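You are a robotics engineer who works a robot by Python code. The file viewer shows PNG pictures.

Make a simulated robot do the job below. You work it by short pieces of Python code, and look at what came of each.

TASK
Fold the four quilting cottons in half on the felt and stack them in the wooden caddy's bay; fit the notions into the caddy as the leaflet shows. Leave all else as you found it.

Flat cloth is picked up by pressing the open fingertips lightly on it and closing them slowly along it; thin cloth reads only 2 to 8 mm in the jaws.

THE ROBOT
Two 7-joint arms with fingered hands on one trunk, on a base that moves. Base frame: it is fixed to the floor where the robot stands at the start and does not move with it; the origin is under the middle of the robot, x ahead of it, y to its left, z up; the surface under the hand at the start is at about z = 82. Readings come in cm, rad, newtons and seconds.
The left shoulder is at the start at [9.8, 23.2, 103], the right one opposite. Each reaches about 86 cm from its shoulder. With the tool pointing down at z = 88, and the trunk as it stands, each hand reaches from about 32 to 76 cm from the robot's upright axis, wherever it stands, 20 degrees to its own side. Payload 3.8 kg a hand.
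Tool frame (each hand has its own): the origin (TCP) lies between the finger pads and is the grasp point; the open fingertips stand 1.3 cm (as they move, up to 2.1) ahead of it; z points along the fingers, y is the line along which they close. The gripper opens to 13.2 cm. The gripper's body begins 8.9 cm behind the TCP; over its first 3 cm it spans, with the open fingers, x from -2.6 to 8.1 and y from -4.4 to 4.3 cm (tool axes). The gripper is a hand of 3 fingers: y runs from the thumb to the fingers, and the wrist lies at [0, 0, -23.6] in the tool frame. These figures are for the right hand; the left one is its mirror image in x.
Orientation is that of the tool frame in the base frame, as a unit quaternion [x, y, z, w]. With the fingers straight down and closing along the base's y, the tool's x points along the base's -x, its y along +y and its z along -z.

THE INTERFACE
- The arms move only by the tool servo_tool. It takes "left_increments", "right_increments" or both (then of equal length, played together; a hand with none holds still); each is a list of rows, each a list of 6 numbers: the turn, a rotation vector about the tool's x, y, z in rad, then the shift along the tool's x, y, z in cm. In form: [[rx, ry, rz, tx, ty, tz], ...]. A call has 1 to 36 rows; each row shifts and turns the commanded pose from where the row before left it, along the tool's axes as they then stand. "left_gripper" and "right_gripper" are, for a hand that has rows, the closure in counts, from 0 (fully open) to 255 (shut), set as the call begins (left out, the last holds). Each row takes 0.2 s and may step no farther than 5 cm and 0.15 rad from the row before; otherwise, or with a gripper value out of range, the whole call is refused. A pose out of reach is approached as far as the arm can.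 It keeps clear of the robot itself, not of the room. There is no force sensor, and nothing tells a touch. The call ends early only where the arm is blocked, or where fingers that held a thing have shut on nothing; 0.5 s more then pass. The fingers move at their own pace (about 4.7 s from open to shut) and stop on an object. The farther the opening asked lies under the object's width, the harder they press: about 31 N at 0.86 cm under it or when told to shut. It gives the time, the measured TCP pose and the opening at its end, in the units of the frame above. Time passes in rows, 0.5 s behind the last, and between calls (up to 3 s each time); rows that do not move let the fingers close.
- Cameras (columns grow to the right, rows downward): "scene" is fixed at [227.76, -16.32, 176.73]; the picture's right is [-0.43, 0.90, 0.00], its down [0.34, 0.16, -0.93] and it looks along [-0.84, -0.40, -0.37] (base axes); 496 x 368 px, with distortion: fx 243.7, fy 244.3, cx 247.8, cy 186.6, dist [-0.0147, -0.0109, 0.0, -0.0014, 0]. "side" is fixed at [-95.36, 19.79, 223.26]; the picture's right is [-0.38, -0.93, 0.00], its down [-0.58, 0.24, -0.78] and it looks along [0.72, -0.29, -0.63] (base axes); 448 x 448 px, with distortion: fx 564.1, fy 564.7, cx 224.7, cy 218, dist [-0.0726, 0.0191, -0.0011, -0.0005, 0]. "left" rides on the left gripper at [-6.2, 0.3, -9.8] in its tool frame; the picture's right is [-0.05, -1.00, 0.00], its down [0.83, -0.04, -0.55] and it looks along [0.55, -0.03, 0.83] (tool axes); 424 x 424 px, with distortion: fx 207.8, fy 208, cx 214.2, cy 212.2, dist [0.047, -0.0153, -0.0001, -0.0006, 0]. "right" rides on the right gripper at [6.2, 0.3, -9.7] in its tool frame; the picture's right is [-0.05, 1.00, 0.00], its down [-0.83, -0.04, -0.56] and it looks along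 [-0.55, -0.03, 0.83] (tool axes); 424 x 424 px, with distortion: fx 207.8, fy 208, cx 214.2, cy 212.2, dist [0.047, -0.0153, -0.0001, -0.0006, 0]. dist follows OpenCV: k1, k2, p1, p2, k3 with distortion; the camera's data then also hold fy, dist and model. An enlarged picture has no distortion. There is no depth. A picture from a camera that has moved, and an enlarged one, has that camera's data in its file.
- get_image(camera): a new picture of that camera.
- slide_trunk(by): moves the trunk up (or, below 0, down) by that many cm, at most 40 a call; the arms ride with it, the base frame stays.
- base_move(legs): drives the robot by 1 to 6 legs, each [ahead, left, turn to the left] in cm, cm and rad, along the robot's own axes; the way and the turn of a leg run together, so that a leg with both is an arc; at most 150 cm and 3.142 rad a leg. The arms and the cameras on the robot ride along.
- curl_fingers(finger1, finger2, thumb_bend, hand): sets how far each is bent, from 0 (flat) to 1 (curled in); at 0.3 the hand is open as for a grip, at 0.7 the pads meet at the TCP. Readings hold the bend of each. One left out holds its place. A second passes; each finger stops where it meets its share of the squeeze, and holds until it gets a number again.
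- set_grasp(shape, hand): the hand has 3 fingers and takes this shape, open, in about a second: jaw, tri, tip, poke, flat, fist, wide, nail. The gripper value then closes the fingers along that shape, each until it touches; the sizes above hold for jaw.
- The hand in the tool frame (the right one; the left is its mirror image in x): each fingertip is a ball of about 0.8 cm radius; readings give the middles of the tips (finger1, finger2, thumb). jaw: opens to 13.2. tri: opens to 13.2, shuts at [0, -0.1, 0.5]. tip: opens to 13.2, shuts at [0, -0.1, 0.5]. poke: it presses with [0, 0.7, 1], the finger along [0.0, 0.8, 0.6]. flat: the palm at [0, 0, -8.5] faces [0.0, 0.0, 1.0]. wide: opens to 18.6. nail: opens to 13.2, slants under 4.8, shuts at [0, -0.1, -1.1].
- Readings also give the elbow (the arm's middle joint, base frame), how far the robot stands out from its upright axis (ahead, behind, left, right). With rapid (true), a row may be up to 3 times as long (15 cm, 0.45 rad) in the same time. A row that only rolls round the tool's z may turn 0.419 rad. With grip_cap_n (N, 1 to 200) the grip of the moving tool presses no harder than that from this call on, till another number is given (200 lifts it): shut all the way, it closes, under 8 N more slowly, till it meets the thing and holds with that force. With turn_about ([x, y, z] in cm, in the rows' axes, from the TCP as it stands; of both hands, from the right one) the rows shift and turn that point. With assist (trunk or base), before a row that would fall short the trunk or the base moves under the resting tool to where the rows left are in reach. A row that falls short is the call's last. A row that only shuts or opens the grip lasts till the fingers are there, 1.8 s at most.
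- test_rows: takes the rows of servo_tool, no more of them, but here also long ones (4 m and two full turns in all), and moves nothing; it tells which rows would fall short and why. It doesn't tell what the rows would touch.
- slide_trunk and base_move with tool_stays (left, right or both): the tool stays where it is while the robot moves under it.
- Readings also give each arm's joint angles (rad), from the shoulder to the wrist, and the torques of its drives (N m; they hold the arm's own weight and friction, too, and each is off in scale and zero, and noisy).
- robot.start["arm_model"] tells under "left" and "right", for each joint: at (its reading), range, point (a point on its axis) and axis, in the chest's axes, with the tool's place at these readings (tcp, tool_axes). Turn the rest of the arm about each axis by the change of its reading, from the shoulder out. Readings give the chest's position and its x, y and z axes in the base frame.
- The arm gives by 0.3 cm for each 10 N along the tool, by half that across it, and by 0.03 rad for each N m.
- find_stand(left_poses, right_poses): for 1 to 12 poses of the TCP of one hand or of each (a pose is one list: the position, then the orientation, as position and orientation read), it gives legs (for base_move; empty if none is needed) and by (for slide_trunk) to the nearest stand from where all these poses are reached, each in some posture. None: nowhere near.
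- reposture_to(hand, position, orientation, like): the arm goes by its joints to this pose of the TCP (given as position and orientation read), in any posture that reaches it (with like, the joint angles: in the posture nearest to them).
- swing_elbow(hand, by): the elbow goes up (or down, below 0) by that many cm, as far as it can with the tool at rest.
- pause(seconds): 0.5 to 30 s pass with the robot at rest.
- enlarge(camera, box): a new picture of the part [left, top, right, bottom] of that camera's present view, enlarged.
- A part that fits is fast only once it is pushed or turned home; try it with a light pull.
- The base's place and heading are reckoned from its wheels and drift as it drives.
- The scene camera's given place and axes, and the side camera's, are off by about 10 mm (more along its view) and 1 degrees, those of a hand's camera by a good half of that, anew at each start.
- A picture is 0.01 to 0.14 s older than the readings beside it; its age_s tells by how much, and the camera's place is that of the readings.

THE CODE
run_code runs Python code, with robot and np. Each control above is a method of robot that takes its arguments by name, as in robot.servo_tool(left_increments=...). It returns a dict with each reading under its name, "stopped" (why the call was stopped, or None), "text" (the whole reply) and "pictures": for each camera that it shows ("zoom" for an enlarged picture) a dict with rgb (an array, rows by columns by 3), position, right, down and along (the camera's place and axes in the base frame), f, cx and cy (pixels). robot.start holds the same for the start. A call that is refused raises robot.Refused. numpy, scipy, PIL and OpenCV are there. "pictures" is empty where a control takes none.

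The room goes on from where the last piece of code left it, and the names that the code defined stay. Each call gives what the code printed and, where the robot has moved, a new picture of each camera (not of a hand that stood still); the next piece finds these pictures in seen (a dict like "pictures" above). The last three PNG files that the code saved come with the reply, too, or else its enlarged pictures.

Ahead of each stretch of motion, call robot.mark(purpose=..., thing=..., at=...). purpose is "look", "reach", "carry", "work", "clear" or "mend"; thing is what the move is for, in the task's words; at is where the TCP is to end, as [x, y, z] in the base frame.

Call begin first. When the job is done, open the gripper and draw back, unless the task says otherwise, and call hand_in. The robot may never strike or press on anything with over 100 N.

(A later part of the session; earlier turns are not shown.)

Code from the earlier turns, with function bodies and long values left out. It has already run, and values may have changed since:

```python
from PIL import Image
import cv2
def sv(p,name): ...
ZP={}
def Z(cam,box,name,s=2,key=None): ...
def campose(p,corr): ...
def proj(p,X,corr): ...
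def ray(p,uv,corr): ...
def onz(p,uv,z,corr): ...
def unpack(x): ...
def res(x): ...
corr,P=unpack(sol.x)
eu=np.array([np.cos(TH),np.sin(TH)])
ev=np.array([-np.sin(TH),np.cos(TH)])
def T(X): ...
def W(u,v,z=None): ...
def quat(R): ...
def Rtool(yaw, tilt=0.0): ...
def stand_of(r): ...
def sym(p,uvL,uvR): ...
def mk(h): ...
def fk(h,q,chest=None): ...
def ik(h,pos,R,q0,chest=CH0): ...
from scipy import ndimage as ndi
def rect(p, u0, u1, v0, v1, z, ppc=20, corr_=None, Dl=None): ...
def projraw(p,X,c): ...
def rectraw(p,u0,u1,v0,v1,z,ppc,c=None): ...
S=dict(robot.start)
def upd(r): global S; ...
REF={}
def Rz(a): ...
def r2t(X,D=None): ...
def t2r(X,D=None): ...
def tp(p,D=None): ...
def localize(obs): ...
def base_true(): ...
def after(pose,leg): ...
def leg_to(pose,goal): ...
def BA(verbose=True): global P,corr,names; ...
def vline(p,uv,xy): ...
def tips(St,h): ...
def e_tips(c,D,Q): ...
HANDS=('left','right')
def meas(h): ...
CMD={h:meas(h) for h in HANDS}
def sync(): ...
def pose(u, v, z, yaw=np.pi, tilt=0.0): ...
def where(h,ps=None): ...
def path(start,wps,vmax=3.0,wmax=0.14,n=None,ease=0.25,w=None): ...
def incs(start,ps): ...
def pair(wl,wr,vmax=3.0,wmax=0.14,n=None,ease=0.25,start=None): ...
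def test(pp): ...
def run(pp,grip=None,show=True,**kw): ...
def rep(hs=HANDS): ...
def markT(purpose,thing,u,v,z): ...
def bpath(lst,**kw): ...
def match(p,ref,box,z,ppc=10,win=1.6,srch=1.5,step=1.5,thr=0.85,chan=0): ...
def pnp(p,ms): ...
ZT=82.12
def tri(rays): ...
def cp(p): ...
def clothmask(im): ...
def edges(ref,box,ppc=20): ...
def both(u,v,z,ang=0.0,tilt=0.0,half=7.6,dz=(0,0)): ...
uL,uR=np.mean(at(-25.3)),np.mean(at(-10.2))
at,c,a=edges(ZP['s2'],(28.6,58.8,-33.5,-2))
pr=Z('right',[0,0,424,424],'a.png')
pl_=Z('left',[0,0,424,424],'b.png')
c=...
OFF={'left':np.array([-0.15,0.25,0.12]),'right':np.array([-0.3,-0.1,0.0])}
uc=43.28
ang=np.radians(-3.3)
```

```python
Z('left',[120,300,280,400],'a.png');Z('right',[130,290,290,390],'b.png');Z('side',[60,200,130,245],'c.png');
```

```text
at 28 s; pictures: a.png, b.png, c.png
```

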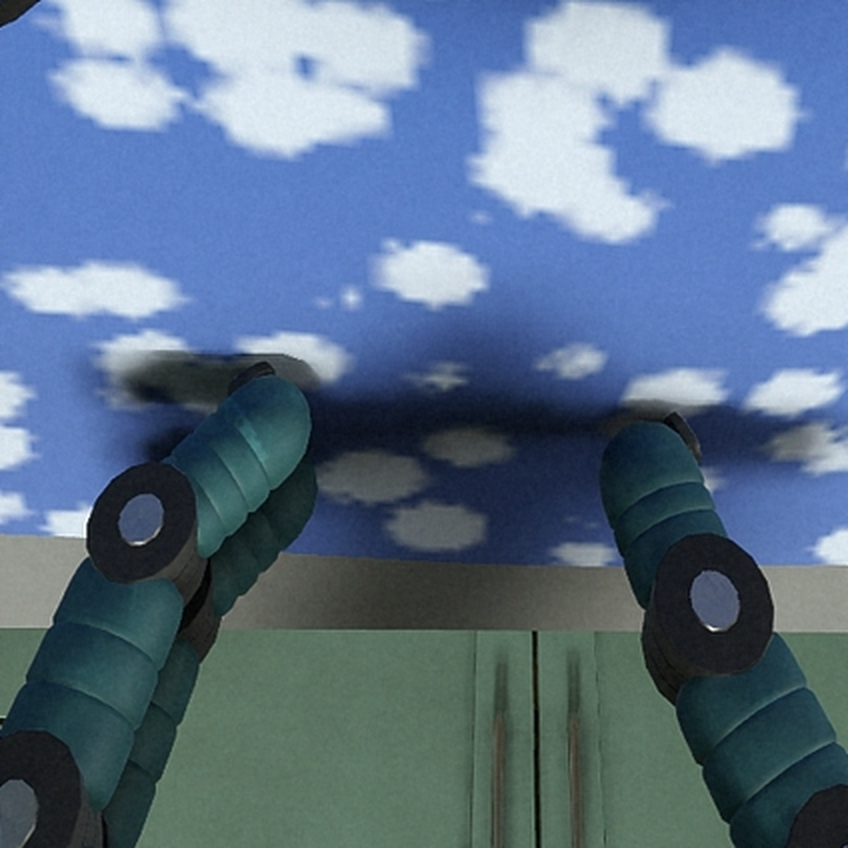

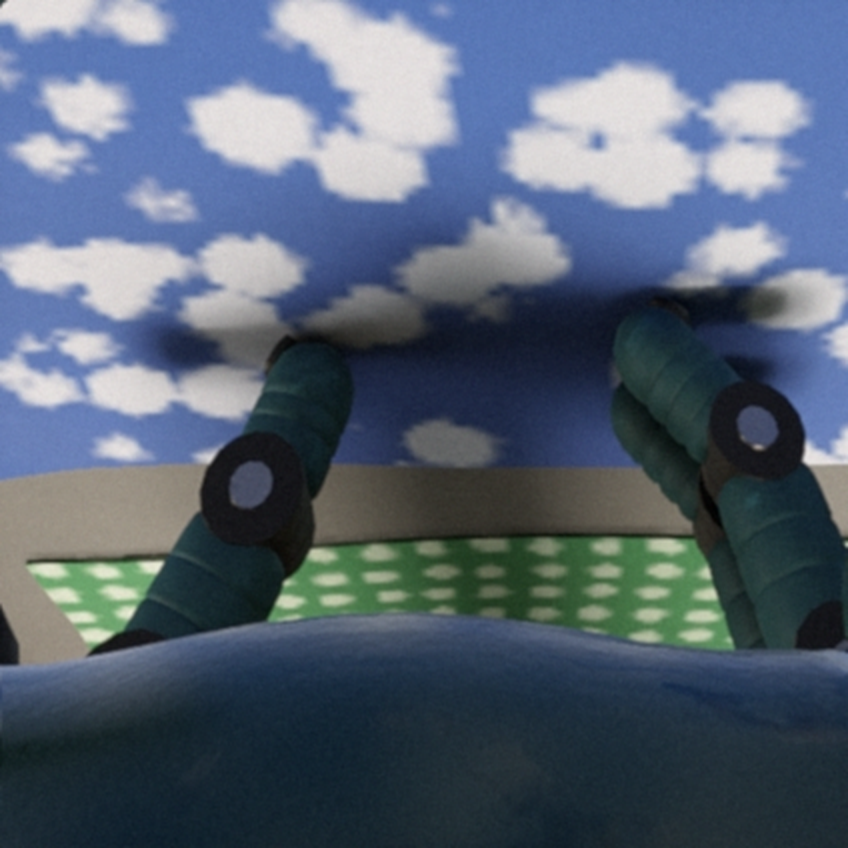

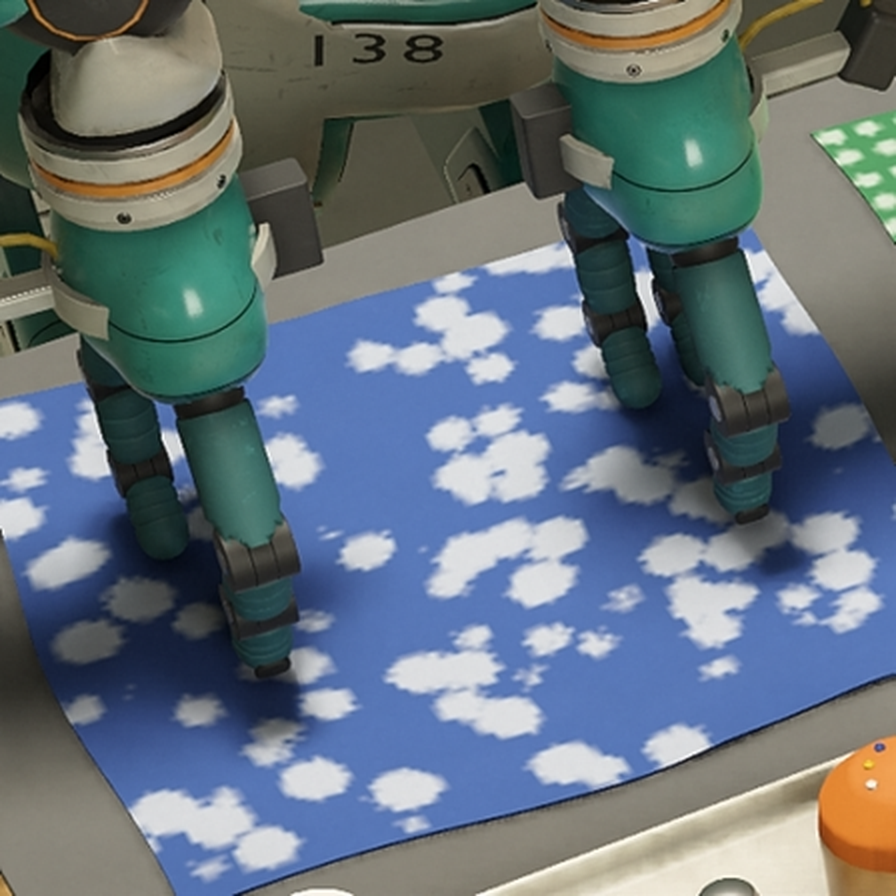

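```python
OFF={'left':np.array([-0.15,0.25,0.2]),'right':np.array([-0.3,-0.1,-0.17])}
markT('work','blue quilting cotton',uc,-17.7,83.1)
pp=bpath([(uc,-17.7,83.08,ang,-0.017)],n=1)
pp={h:pp[h]+[pp[h][-1]]*9 for h in HANDS}
r=run(pp,grip=255)
Z('left',[0,0,424,424],'a.png');Z('right',[0,0,424,424],'b.png');Z('side',[50,185,140,265],'c.png');
```

```text
left at [ 43.13 -25.57  83.12] err [0.14 0.01 0.24] rot [-0.04  0.24  0.01] w 2.24 tips [[-1.18, 1.31, 0.48], [1.22, 0.37, 0.51], [-0.03, -3.01, 0.46]] 
   q [2.58, 0.651, -1.803, 1.801, -1.114, 1.168, 1.454] tq [12.3, 2.34, 5.01, -2.91, 0.52, 0.03, 0.08]
right at [ 44.22 -10.13  83.57] err [ 0.22 -0.06  0.32] rot [-0.08 -0.17  0.01] w 3.08 tips [[1.23, 2.17, 0.46], [-1.24, 1.03, 0.57], [0.03, -3.21, 0.37]] 
   q [2.37, 1.428, -1.688, 2.231, -1.302, 1.36, 1.299] tq [8.93, 1.02, 5.15, -1.39, -0.72, -0.26, 0.08]
at 32 s; pictures: scene, right, left, side, a.png, b.png, c.png
```

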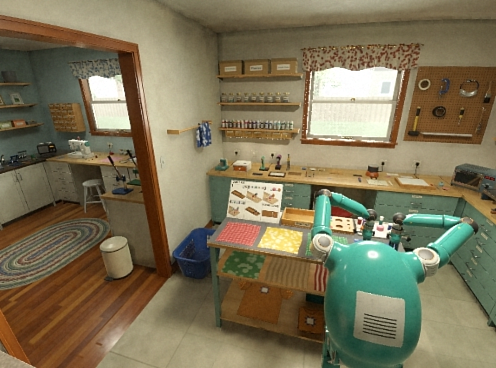

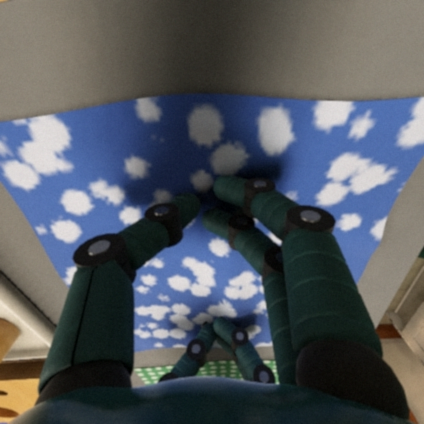

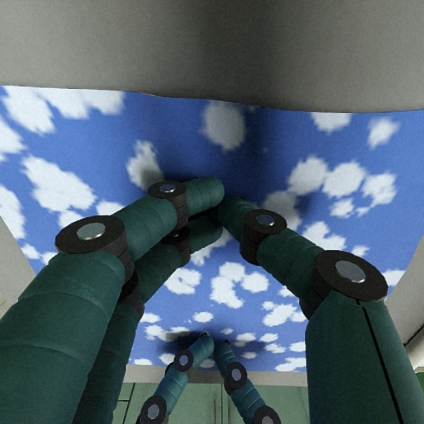

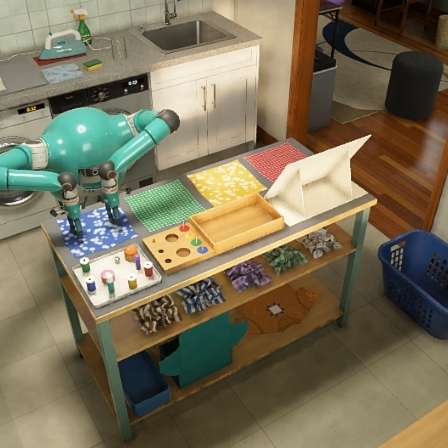

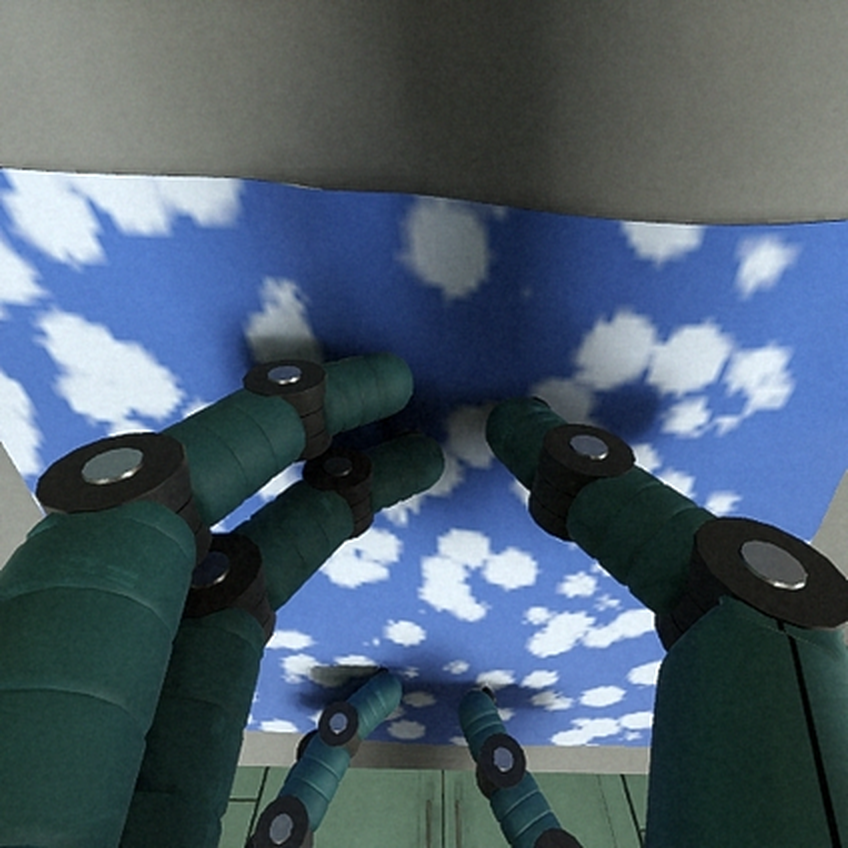

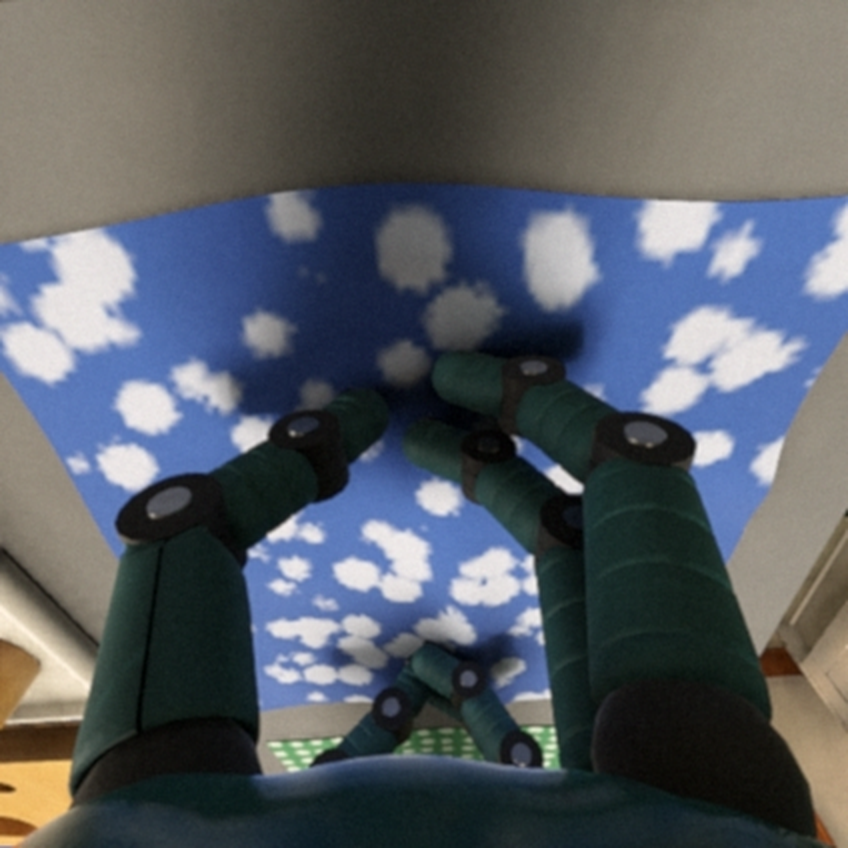

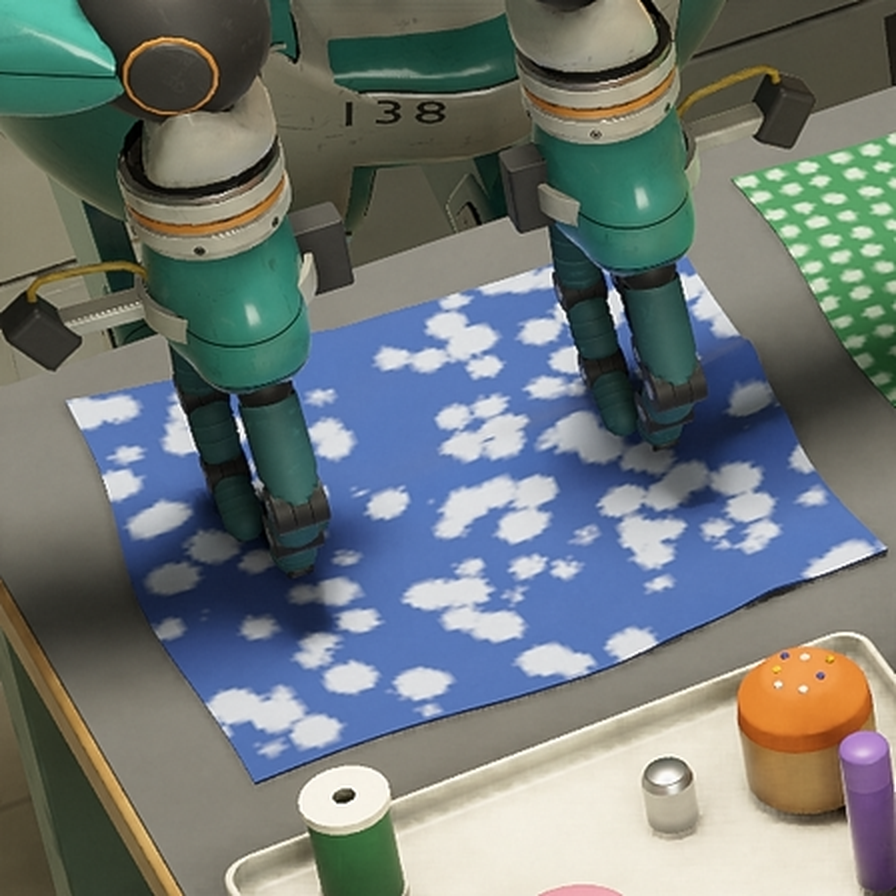

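```python
r=upd(robot.pause(seconds=0.5)); rep(); print(S['left_bend'],S['right_bend'])
Z('left',[90,90,340,400],'a.png');Z('right',[90,90,340,400],'b.png');Z('side',[50,185,140,265],'c.png');
```

```text
left at [ 42.95 -25.57  82.95] err [-0.04 -0.04  0.07] rot [-0.11  0.15  0.08] w 0.0 tips [[-1.24, -0.4, 0.25], [1.25, -0.43, 0.31], [0.02, -0.62, 0.26]] 
   q [2.58, 0.649, -1.805, 1.799, -1.117, 1.166, 1.456] tq [13.09, 2.31, 4.96, -2.56, 0.5, 0.0, 0.1]
right at [ 43.88 -10.07  83.55] err [-0.12 -0.08  0.3 ] rot [-0.04  0.24  0.01] w 0.0 tips [[1.27, 0.75, 0.52], [-1.17, -0.03, 0.51], [0.02, -0.98, 0.4]] 
   q [2.37, 1.428, -1.688, 2.229, -1.311, 1.358, 1.3] tq [8.48, 0.25, 4.77, -0.01, 0.47, 0.08, 0.15]
[0.75, 0.75, 0.7] [0.7, 0.73, 0.7]
at 33 s; pictures: scene, side, a.png, b.png, c.png
```

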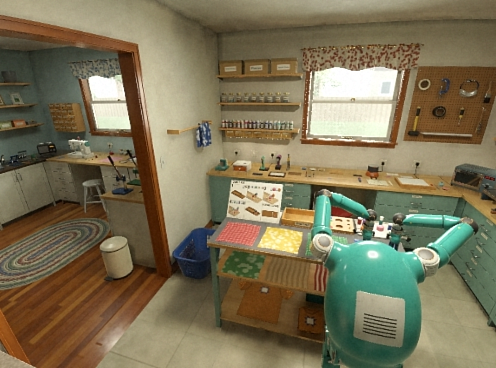

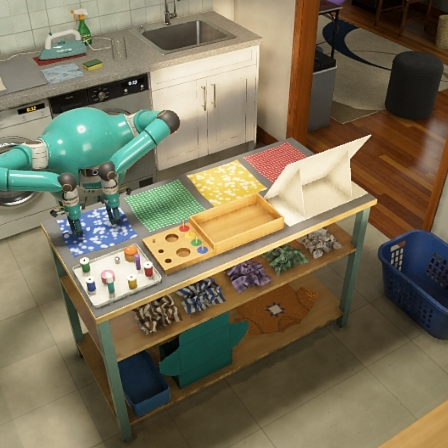

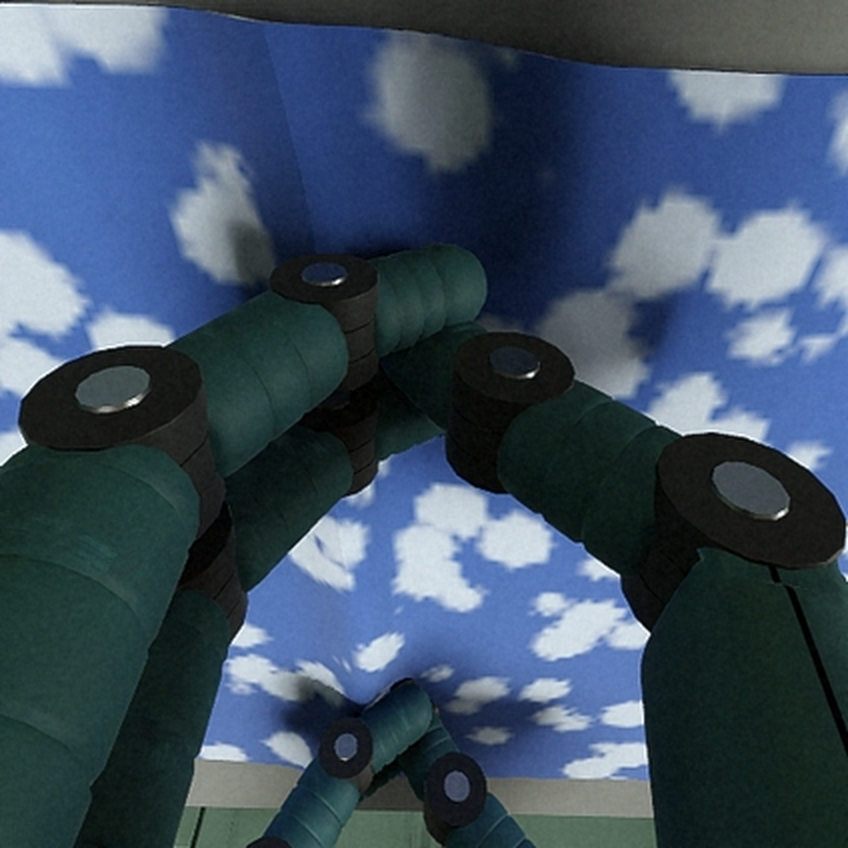

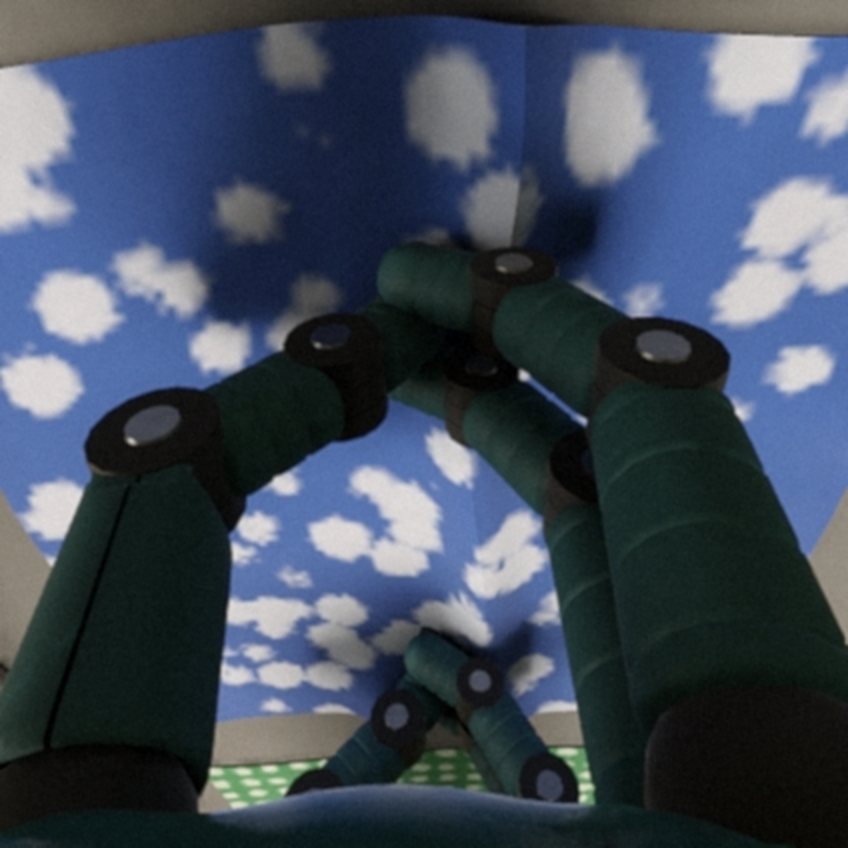

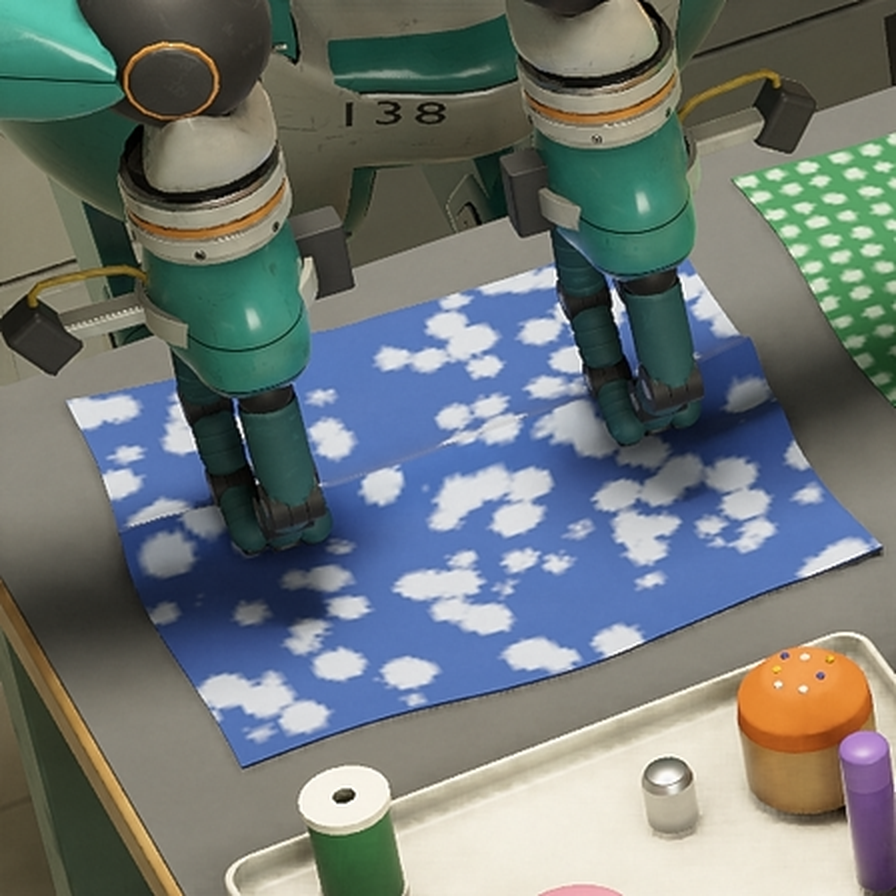

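```python
markT('mend','blue quilting cotton',uc,-17.7,85)
pp=bpath([(uc,-17.7,85.3,ang,0.012)],n=4,ease=0.01)
pp={h:pp[h]+[pp[h][-1]]*13 for h in HANDS}
r=run(pp,grip=72)
pl_=Z('left',[0,0,424,424],'a.png');pr=Z('right',[0,0,424,424],'b.png');ps4=Z('side',[50,185,140,265],'c.png');
```

```text
left at [ 43.04 -25.59  85.06] err [ 0.06 -0.04 -0.04] rot [-0.08 -0.21  0.08] w 9.4 tips [[-1.21, 5.59, 0.49], [1.16, 5.63, 0.53], [-0.04, -5.58, 0.43]] 
   q [2.616, 0.668, -1.785, 1.812, -1.105, 1.192, 1.463] tq [13.46, 3.15, 5.24, -4.0, 0.13, 0.06, 0.06]
right at [ 44.06 -10.06  85.47] err [ 0.05 -0.03  0.  ] rot [ 0.09 -0.19  0.01] w 9.26 tips [[1.23, 5.47, 0.53], [-1.18, 5.48, 0.5], [-0.01, -5.53, 0.45]] 
   q [2.403, 1.447, -1.658, 2.241, -1.285, 1.393, 1.306] tq [9.66, 0.71, 5.99, -1.19, 0.03, 0.03, 0.09]
at 36 s; pictures: scene, right, left, side, a.png, b.png, c.png
```

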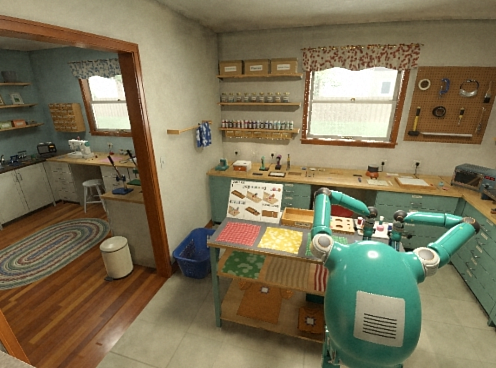

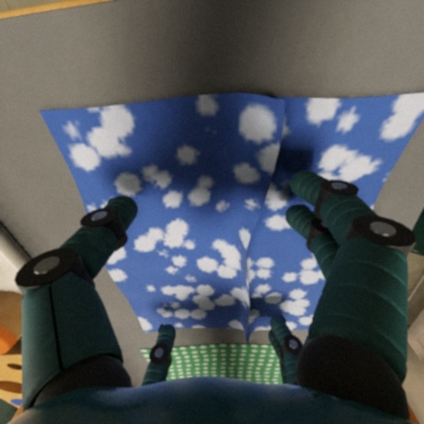

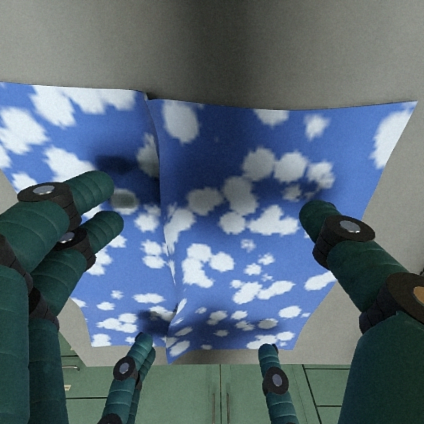

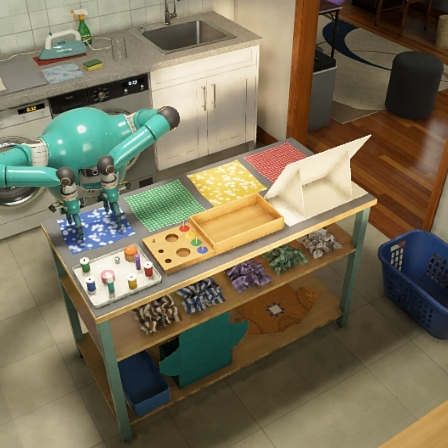

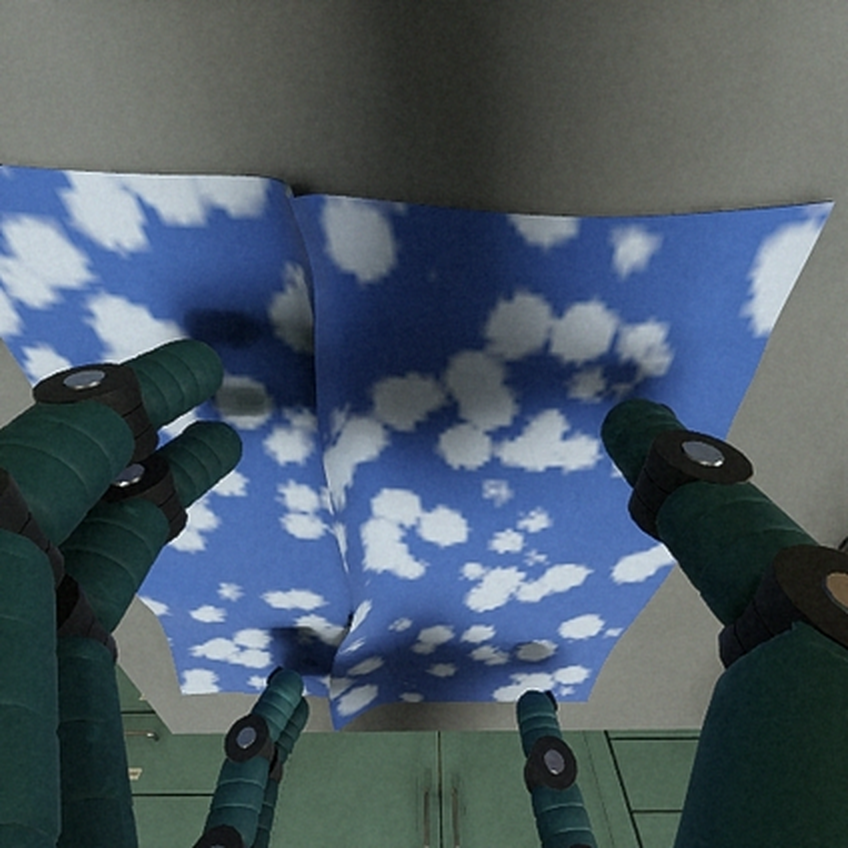

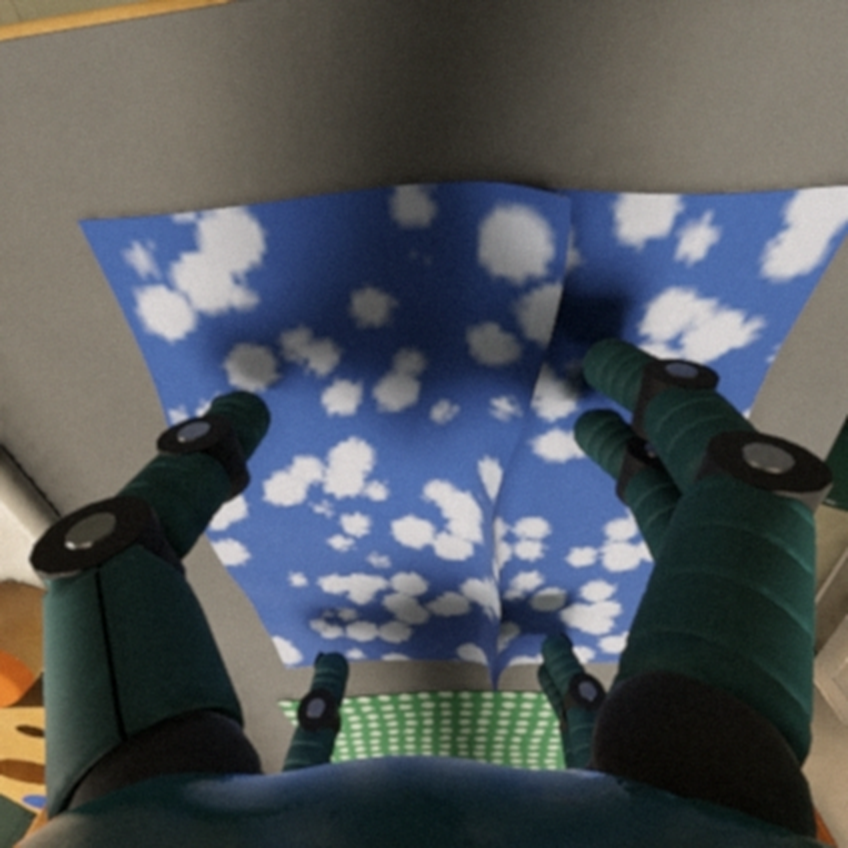

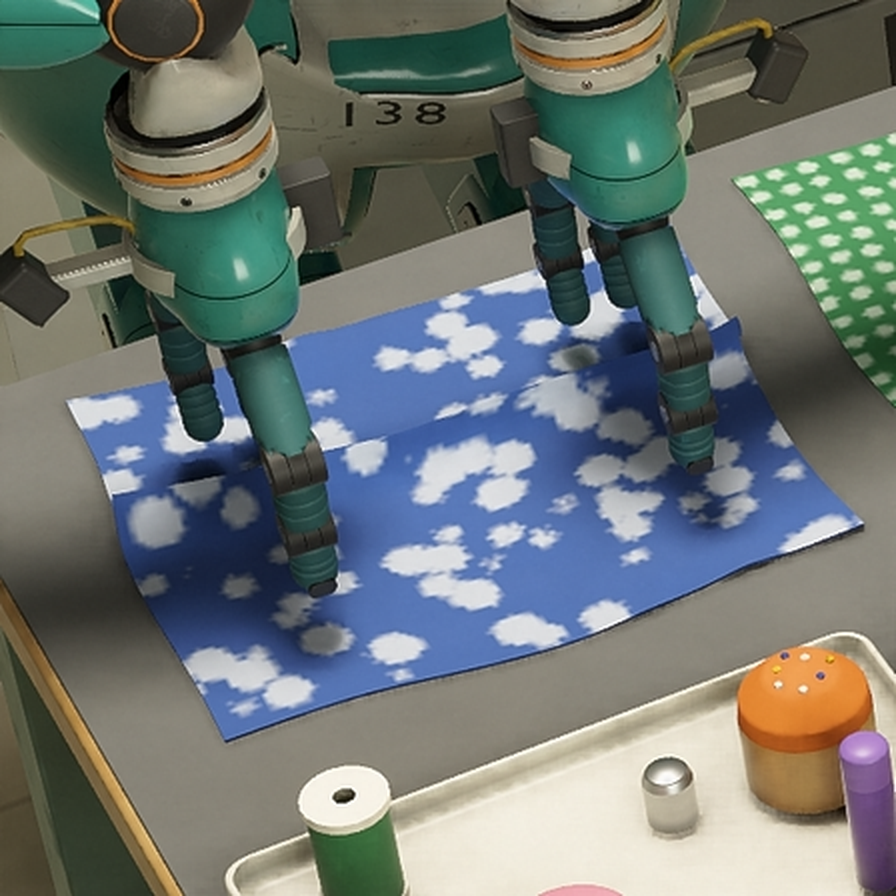

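```python
def offp(p):
    # hand picture in the true frame, with the hand's own offset
    q=tp(p)
    if p['cam'] in OFF:
        o=CAMOFF[p['cam']]; q['position']=q['position']+np.array([*(o[0]*eu+o[1]*ev),o[2]])
    return q
CAMOFF={'left':np.array([-0.17,0.25,0.06]),'right':np.array([-0.33,0.17,0.1])}
L,Rr=offp(pl_),offp(pr)
for n,obs in dict(apexL=[(L,(293,196)),(ps4,(738,317)),(Rr,(496,688))],apexR=[(Rr,(570,197)),(ps4,(111,494)),(L,(338,730))],
                  cNL=[(Rr,(80,221)),(ps4,(226,741)),(L,(588,703))],cNR=[(L,(833,202)),(ps4,(863,524)),(Rr,(286,666))]).items():
    X,e=tri([ray(p,uv,corr) for p,uv in obs]); print(n,T(X),e)
a=rect(ZP['s2'],27,60,-35,-1,ZT,14); b=rect(ps4,27,60,-35,-1,ZT,14); c=rect(L,27,60,-35,-1,ZT,14); d=rect(Rr,27,60,-35,-1,ZT,14)
def grid(im,box,ppc,step=5):
    im=im.copy()
    for u in np.arange(np.ceil(box[0]/step)*step,box[1],step):
        y=int((u-box[0])*ppc); cv2.line(im,(0,y),(im.shape[1],y),(255,0,0),1); cv2.putText(im,'%g'%u,(2,y-2),0,0.4,(255,255,0),1)
    for v in np.arange(np.ceil(box[2]/step)*step,box[3],step):
        x=int((v-box[2])*ppc); cv2.line(im,(x,0),(x,im.shape[0]),(255,0,0),1); cv2.putText(im,'%g'%v,(x+2,10),0,0.4,(255,255,0),1)
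    return im
bx=(27,60,-35,-1)
Image.fromarray(np.vstack([np.hstack([grid(a,bx,14),grid(b,bx,14)]),np.hstack([grid(c,bx,14),grid(d,bx,14)])])).save('a.png')
```

```text
apexL [ 45.53 -30.43  83.77] [0.07, 0.07, 0.05]
apexR [47.91 -4.91 83.86] [0.08, 0.06, 0.13]
cNL [33.79 -4.19 82.15] [0.15, 0.04, 0.15]
cNR [ 32.56 -29.91  82.22] [0.06, 0.06, 0.09]
at 36 s; pictures: a.png
```

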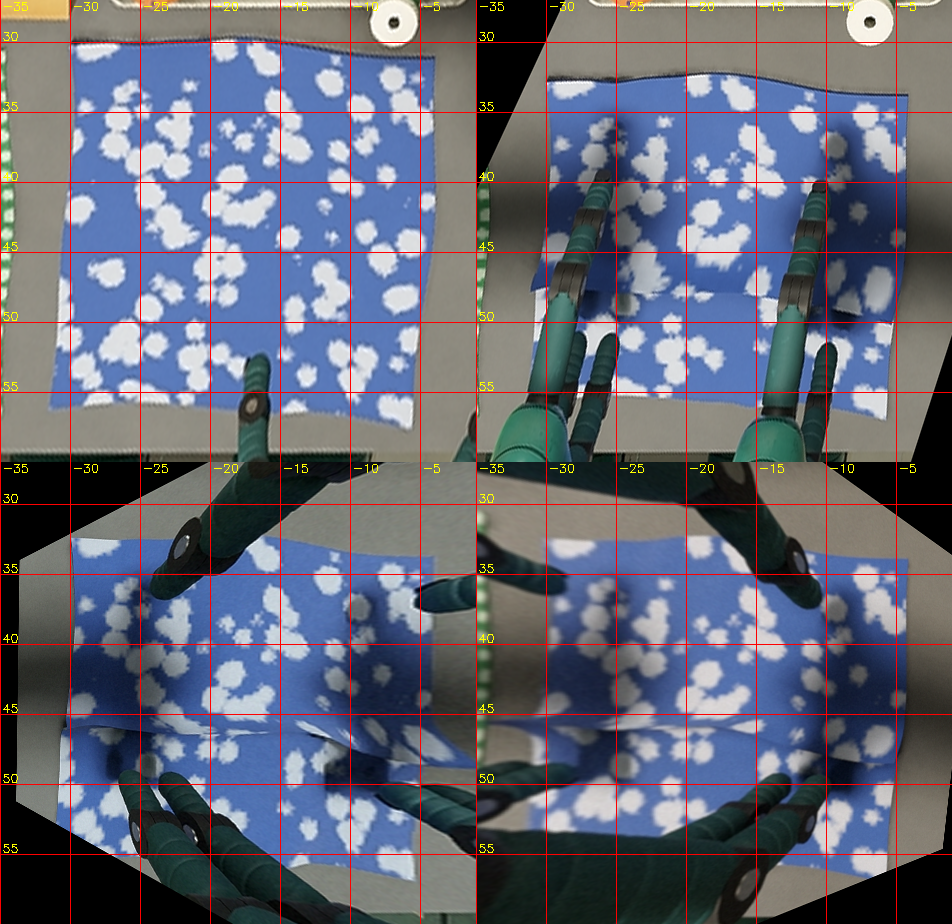

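```python
zl=Z('left',[105,305,305,405],'a.png',s=2); zr=Z('right',[130,290,330,390],'b.png',s=2)
def overlay(p,hs,name,rad=(0.8,0.8,0.9),off=None):
    q=offp(p); im=np.array(Image.open(name)); R,t=campose(q,corr)
    for h in hs:
        o=(OFF if off is None else off)[h]
        for X,rd in zip(r2t(tips(S,h)),rad):
            X=X+np.array([*(o[0]*eu+o[1]*ev),o[2]])
            d=X-t; D=np.linalg.norm(d); d/=D; a=np.cross(d,[0,0,1.]); a/=np.linalg.norm(a); b=np.cross(d,a)
            th=np.linspace(0,2*np.pi,40); C=X+rd*(np.outer(np.cos(th),a)+np.outer(np.sin(th),b))
            cv2.polylines(im,[(proj(q,C,corr)*16).astype(np.int32)],True,(255,255,0),1,cv2.LINE_AA,4)
    Image.fromarray(im).save(name)
zl=Z('left',[110,300,300,400],'a.png',s=3); overlay(zl,['right'],'a.png')
zr=Z('right',[135,285,325,385],'b.png',s=3); overlay(zr,['left'],'b.png')
for n in('a.png','b.png'):
    im=Image.open(n); im.crop((0,380,1272,900)).save(n)
```

```text
at 36 s; pictures: a.png, b.png
```

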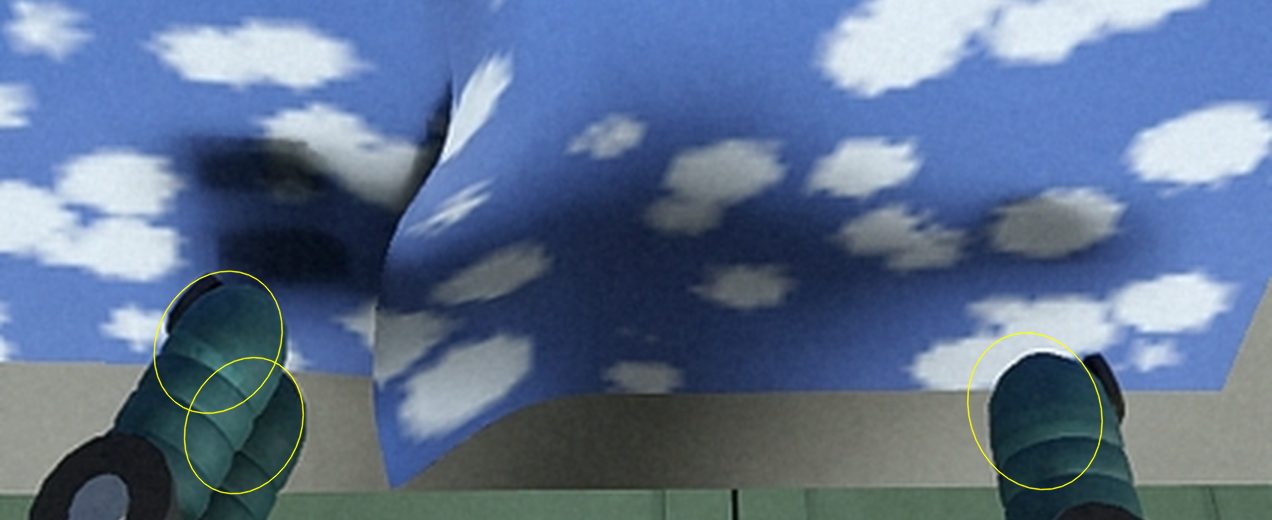

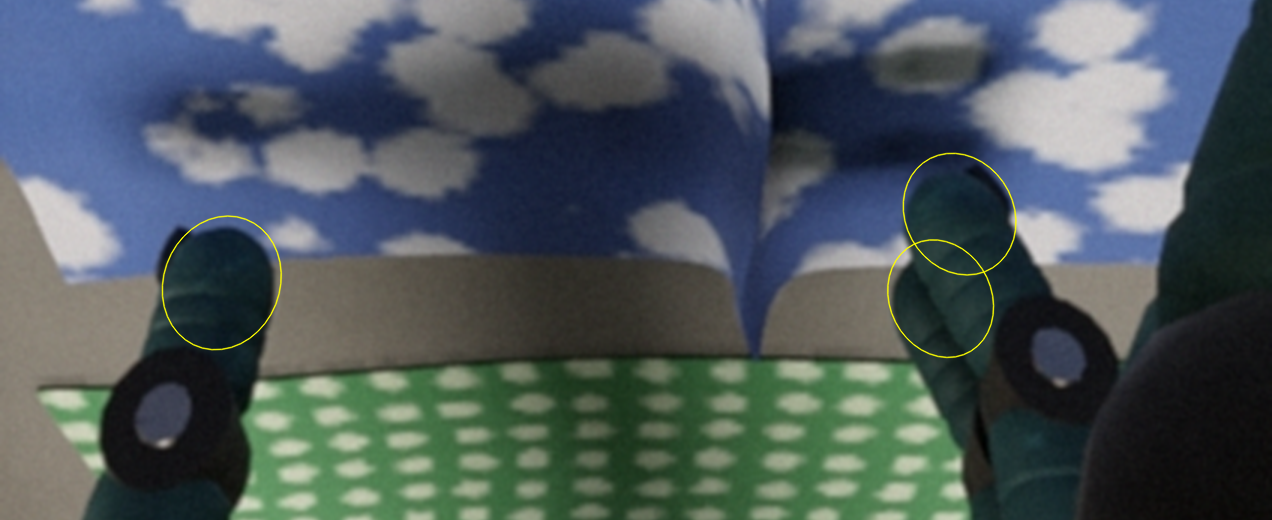

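```python
TIL={'left':np.radians(0.9),'right':np.radians(0.1)}
OFF={'left':np.array([-0.15,0.25,0.2]),'right':np.array([-0.3,-0.1,-0.25])}
def both(u,v,z,ang=0.0,tilt=0.0,half=7.6,dz=(0,0)):
    e=np.array([-np.sin(ang),np.cos(ang)]); out=[]
    for h,s,d in (('left',-1,dz[0]),('right',1,dz[1])):
        X=np.array([u+s*half*e[0],v+s*half*e[1],z+d])-OFF[h]; out.append(pose(*X,np.pi+ang,tilt+TIL[h]))
    return out
def hold(n,hs=HANDS): return {h:[CMD[h]]*n for h in hs}
def cat(*pps): return {h:sum((p[h] for p in pps),[]) for h in pps[0]}
def last(pp): return {h:pp[h][-1] for h in pp}
def still(pp,n): return {h:[pp[h][-1]]*n for h in pp}
uc=44.55
markT('reach','blue quilting cotton',uc,-17.7,83.1)
r=run(bpath([(uc,-17.7,84.5,ang),(uc,-17.7,83.1,ang)],vmax=0.35),grip=122)
markT('work','blue quilting cotton',uc,-17.7,83.1)
r=run(hold(5),grip=155)
pl_=Z('left',[0,0,424,424],'a.png');pr=Z('right',[0,0,424,424],'b.png');ps5=Z('side',[50,185,140,265],'c.png');
```

```text
left at [ 44.35 -25.64  83.15] err [ 0.11 -0.08  0.25] rot [-0.12 -0.34  0.01] w 6.93 tips [[-1.24, 4.24, 0.51], [1.23, 4.26, 0.53], [0.03, -4.35, 0.45]] 
   q [2.613, 0.651, -1.817, 1.862, -1.134, 1.134, 1.515] tq [11.25, 2.66, 3.83, -3.36, -0.17, -0.1, 0.08]
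right at [ 45.31 -10.09  83.54] err [ 0.04 -0.07  0.19] rot [ 0.11 -0.17  0.08] w 6.84 tips [[1.22, 4.2, 0.55], [-1.28, 4.24, 0.49], [-0.01, -4.43, 0.39]] 
   q [2.361, 1.447, -1.67, 2.29, -1.328, 1.36, 1.344] tq [8.44, 0.05, 4.99, -0.7, 0.14, 0.09, 0.11]
left at [ 44.54 -25.62  83.13] err [ 0.29 -0.01  0.23] rot [-0.09 -0.67 -0.24] w 5.04 tips [[-1.21, 2.79, 0.5], [1.19, 3.53, 0.5], [0.0, -3.52, 0.42]] 
   q [2.611, 0.649, -1.815, 1.864, -1.131, 1.134, 1.513] tq [11.33, 3.73, 3.26, -4.26, -1.14, -0.53, 0.18]
right at [ 45.31 -10.11  83.58] err [ 0.04 -0.09  0.23] rot [ 0.18 -0.08  0.08] w 5.12 tips [[1.21, 3.24, 0.46], [-1.23, 3.44, 0.51], [0.02, -3.56, 0.4]] 
   q [2.363, 1.447, -1.67, 2.29, -1.328, 1.36, 1.344] tq [8.48, -0.12, 5.1, -0.27, 0.32, -0.01, 0.14]
at 41 s; pictures: scene, right, left, side, a.png, b.png, c.png
```

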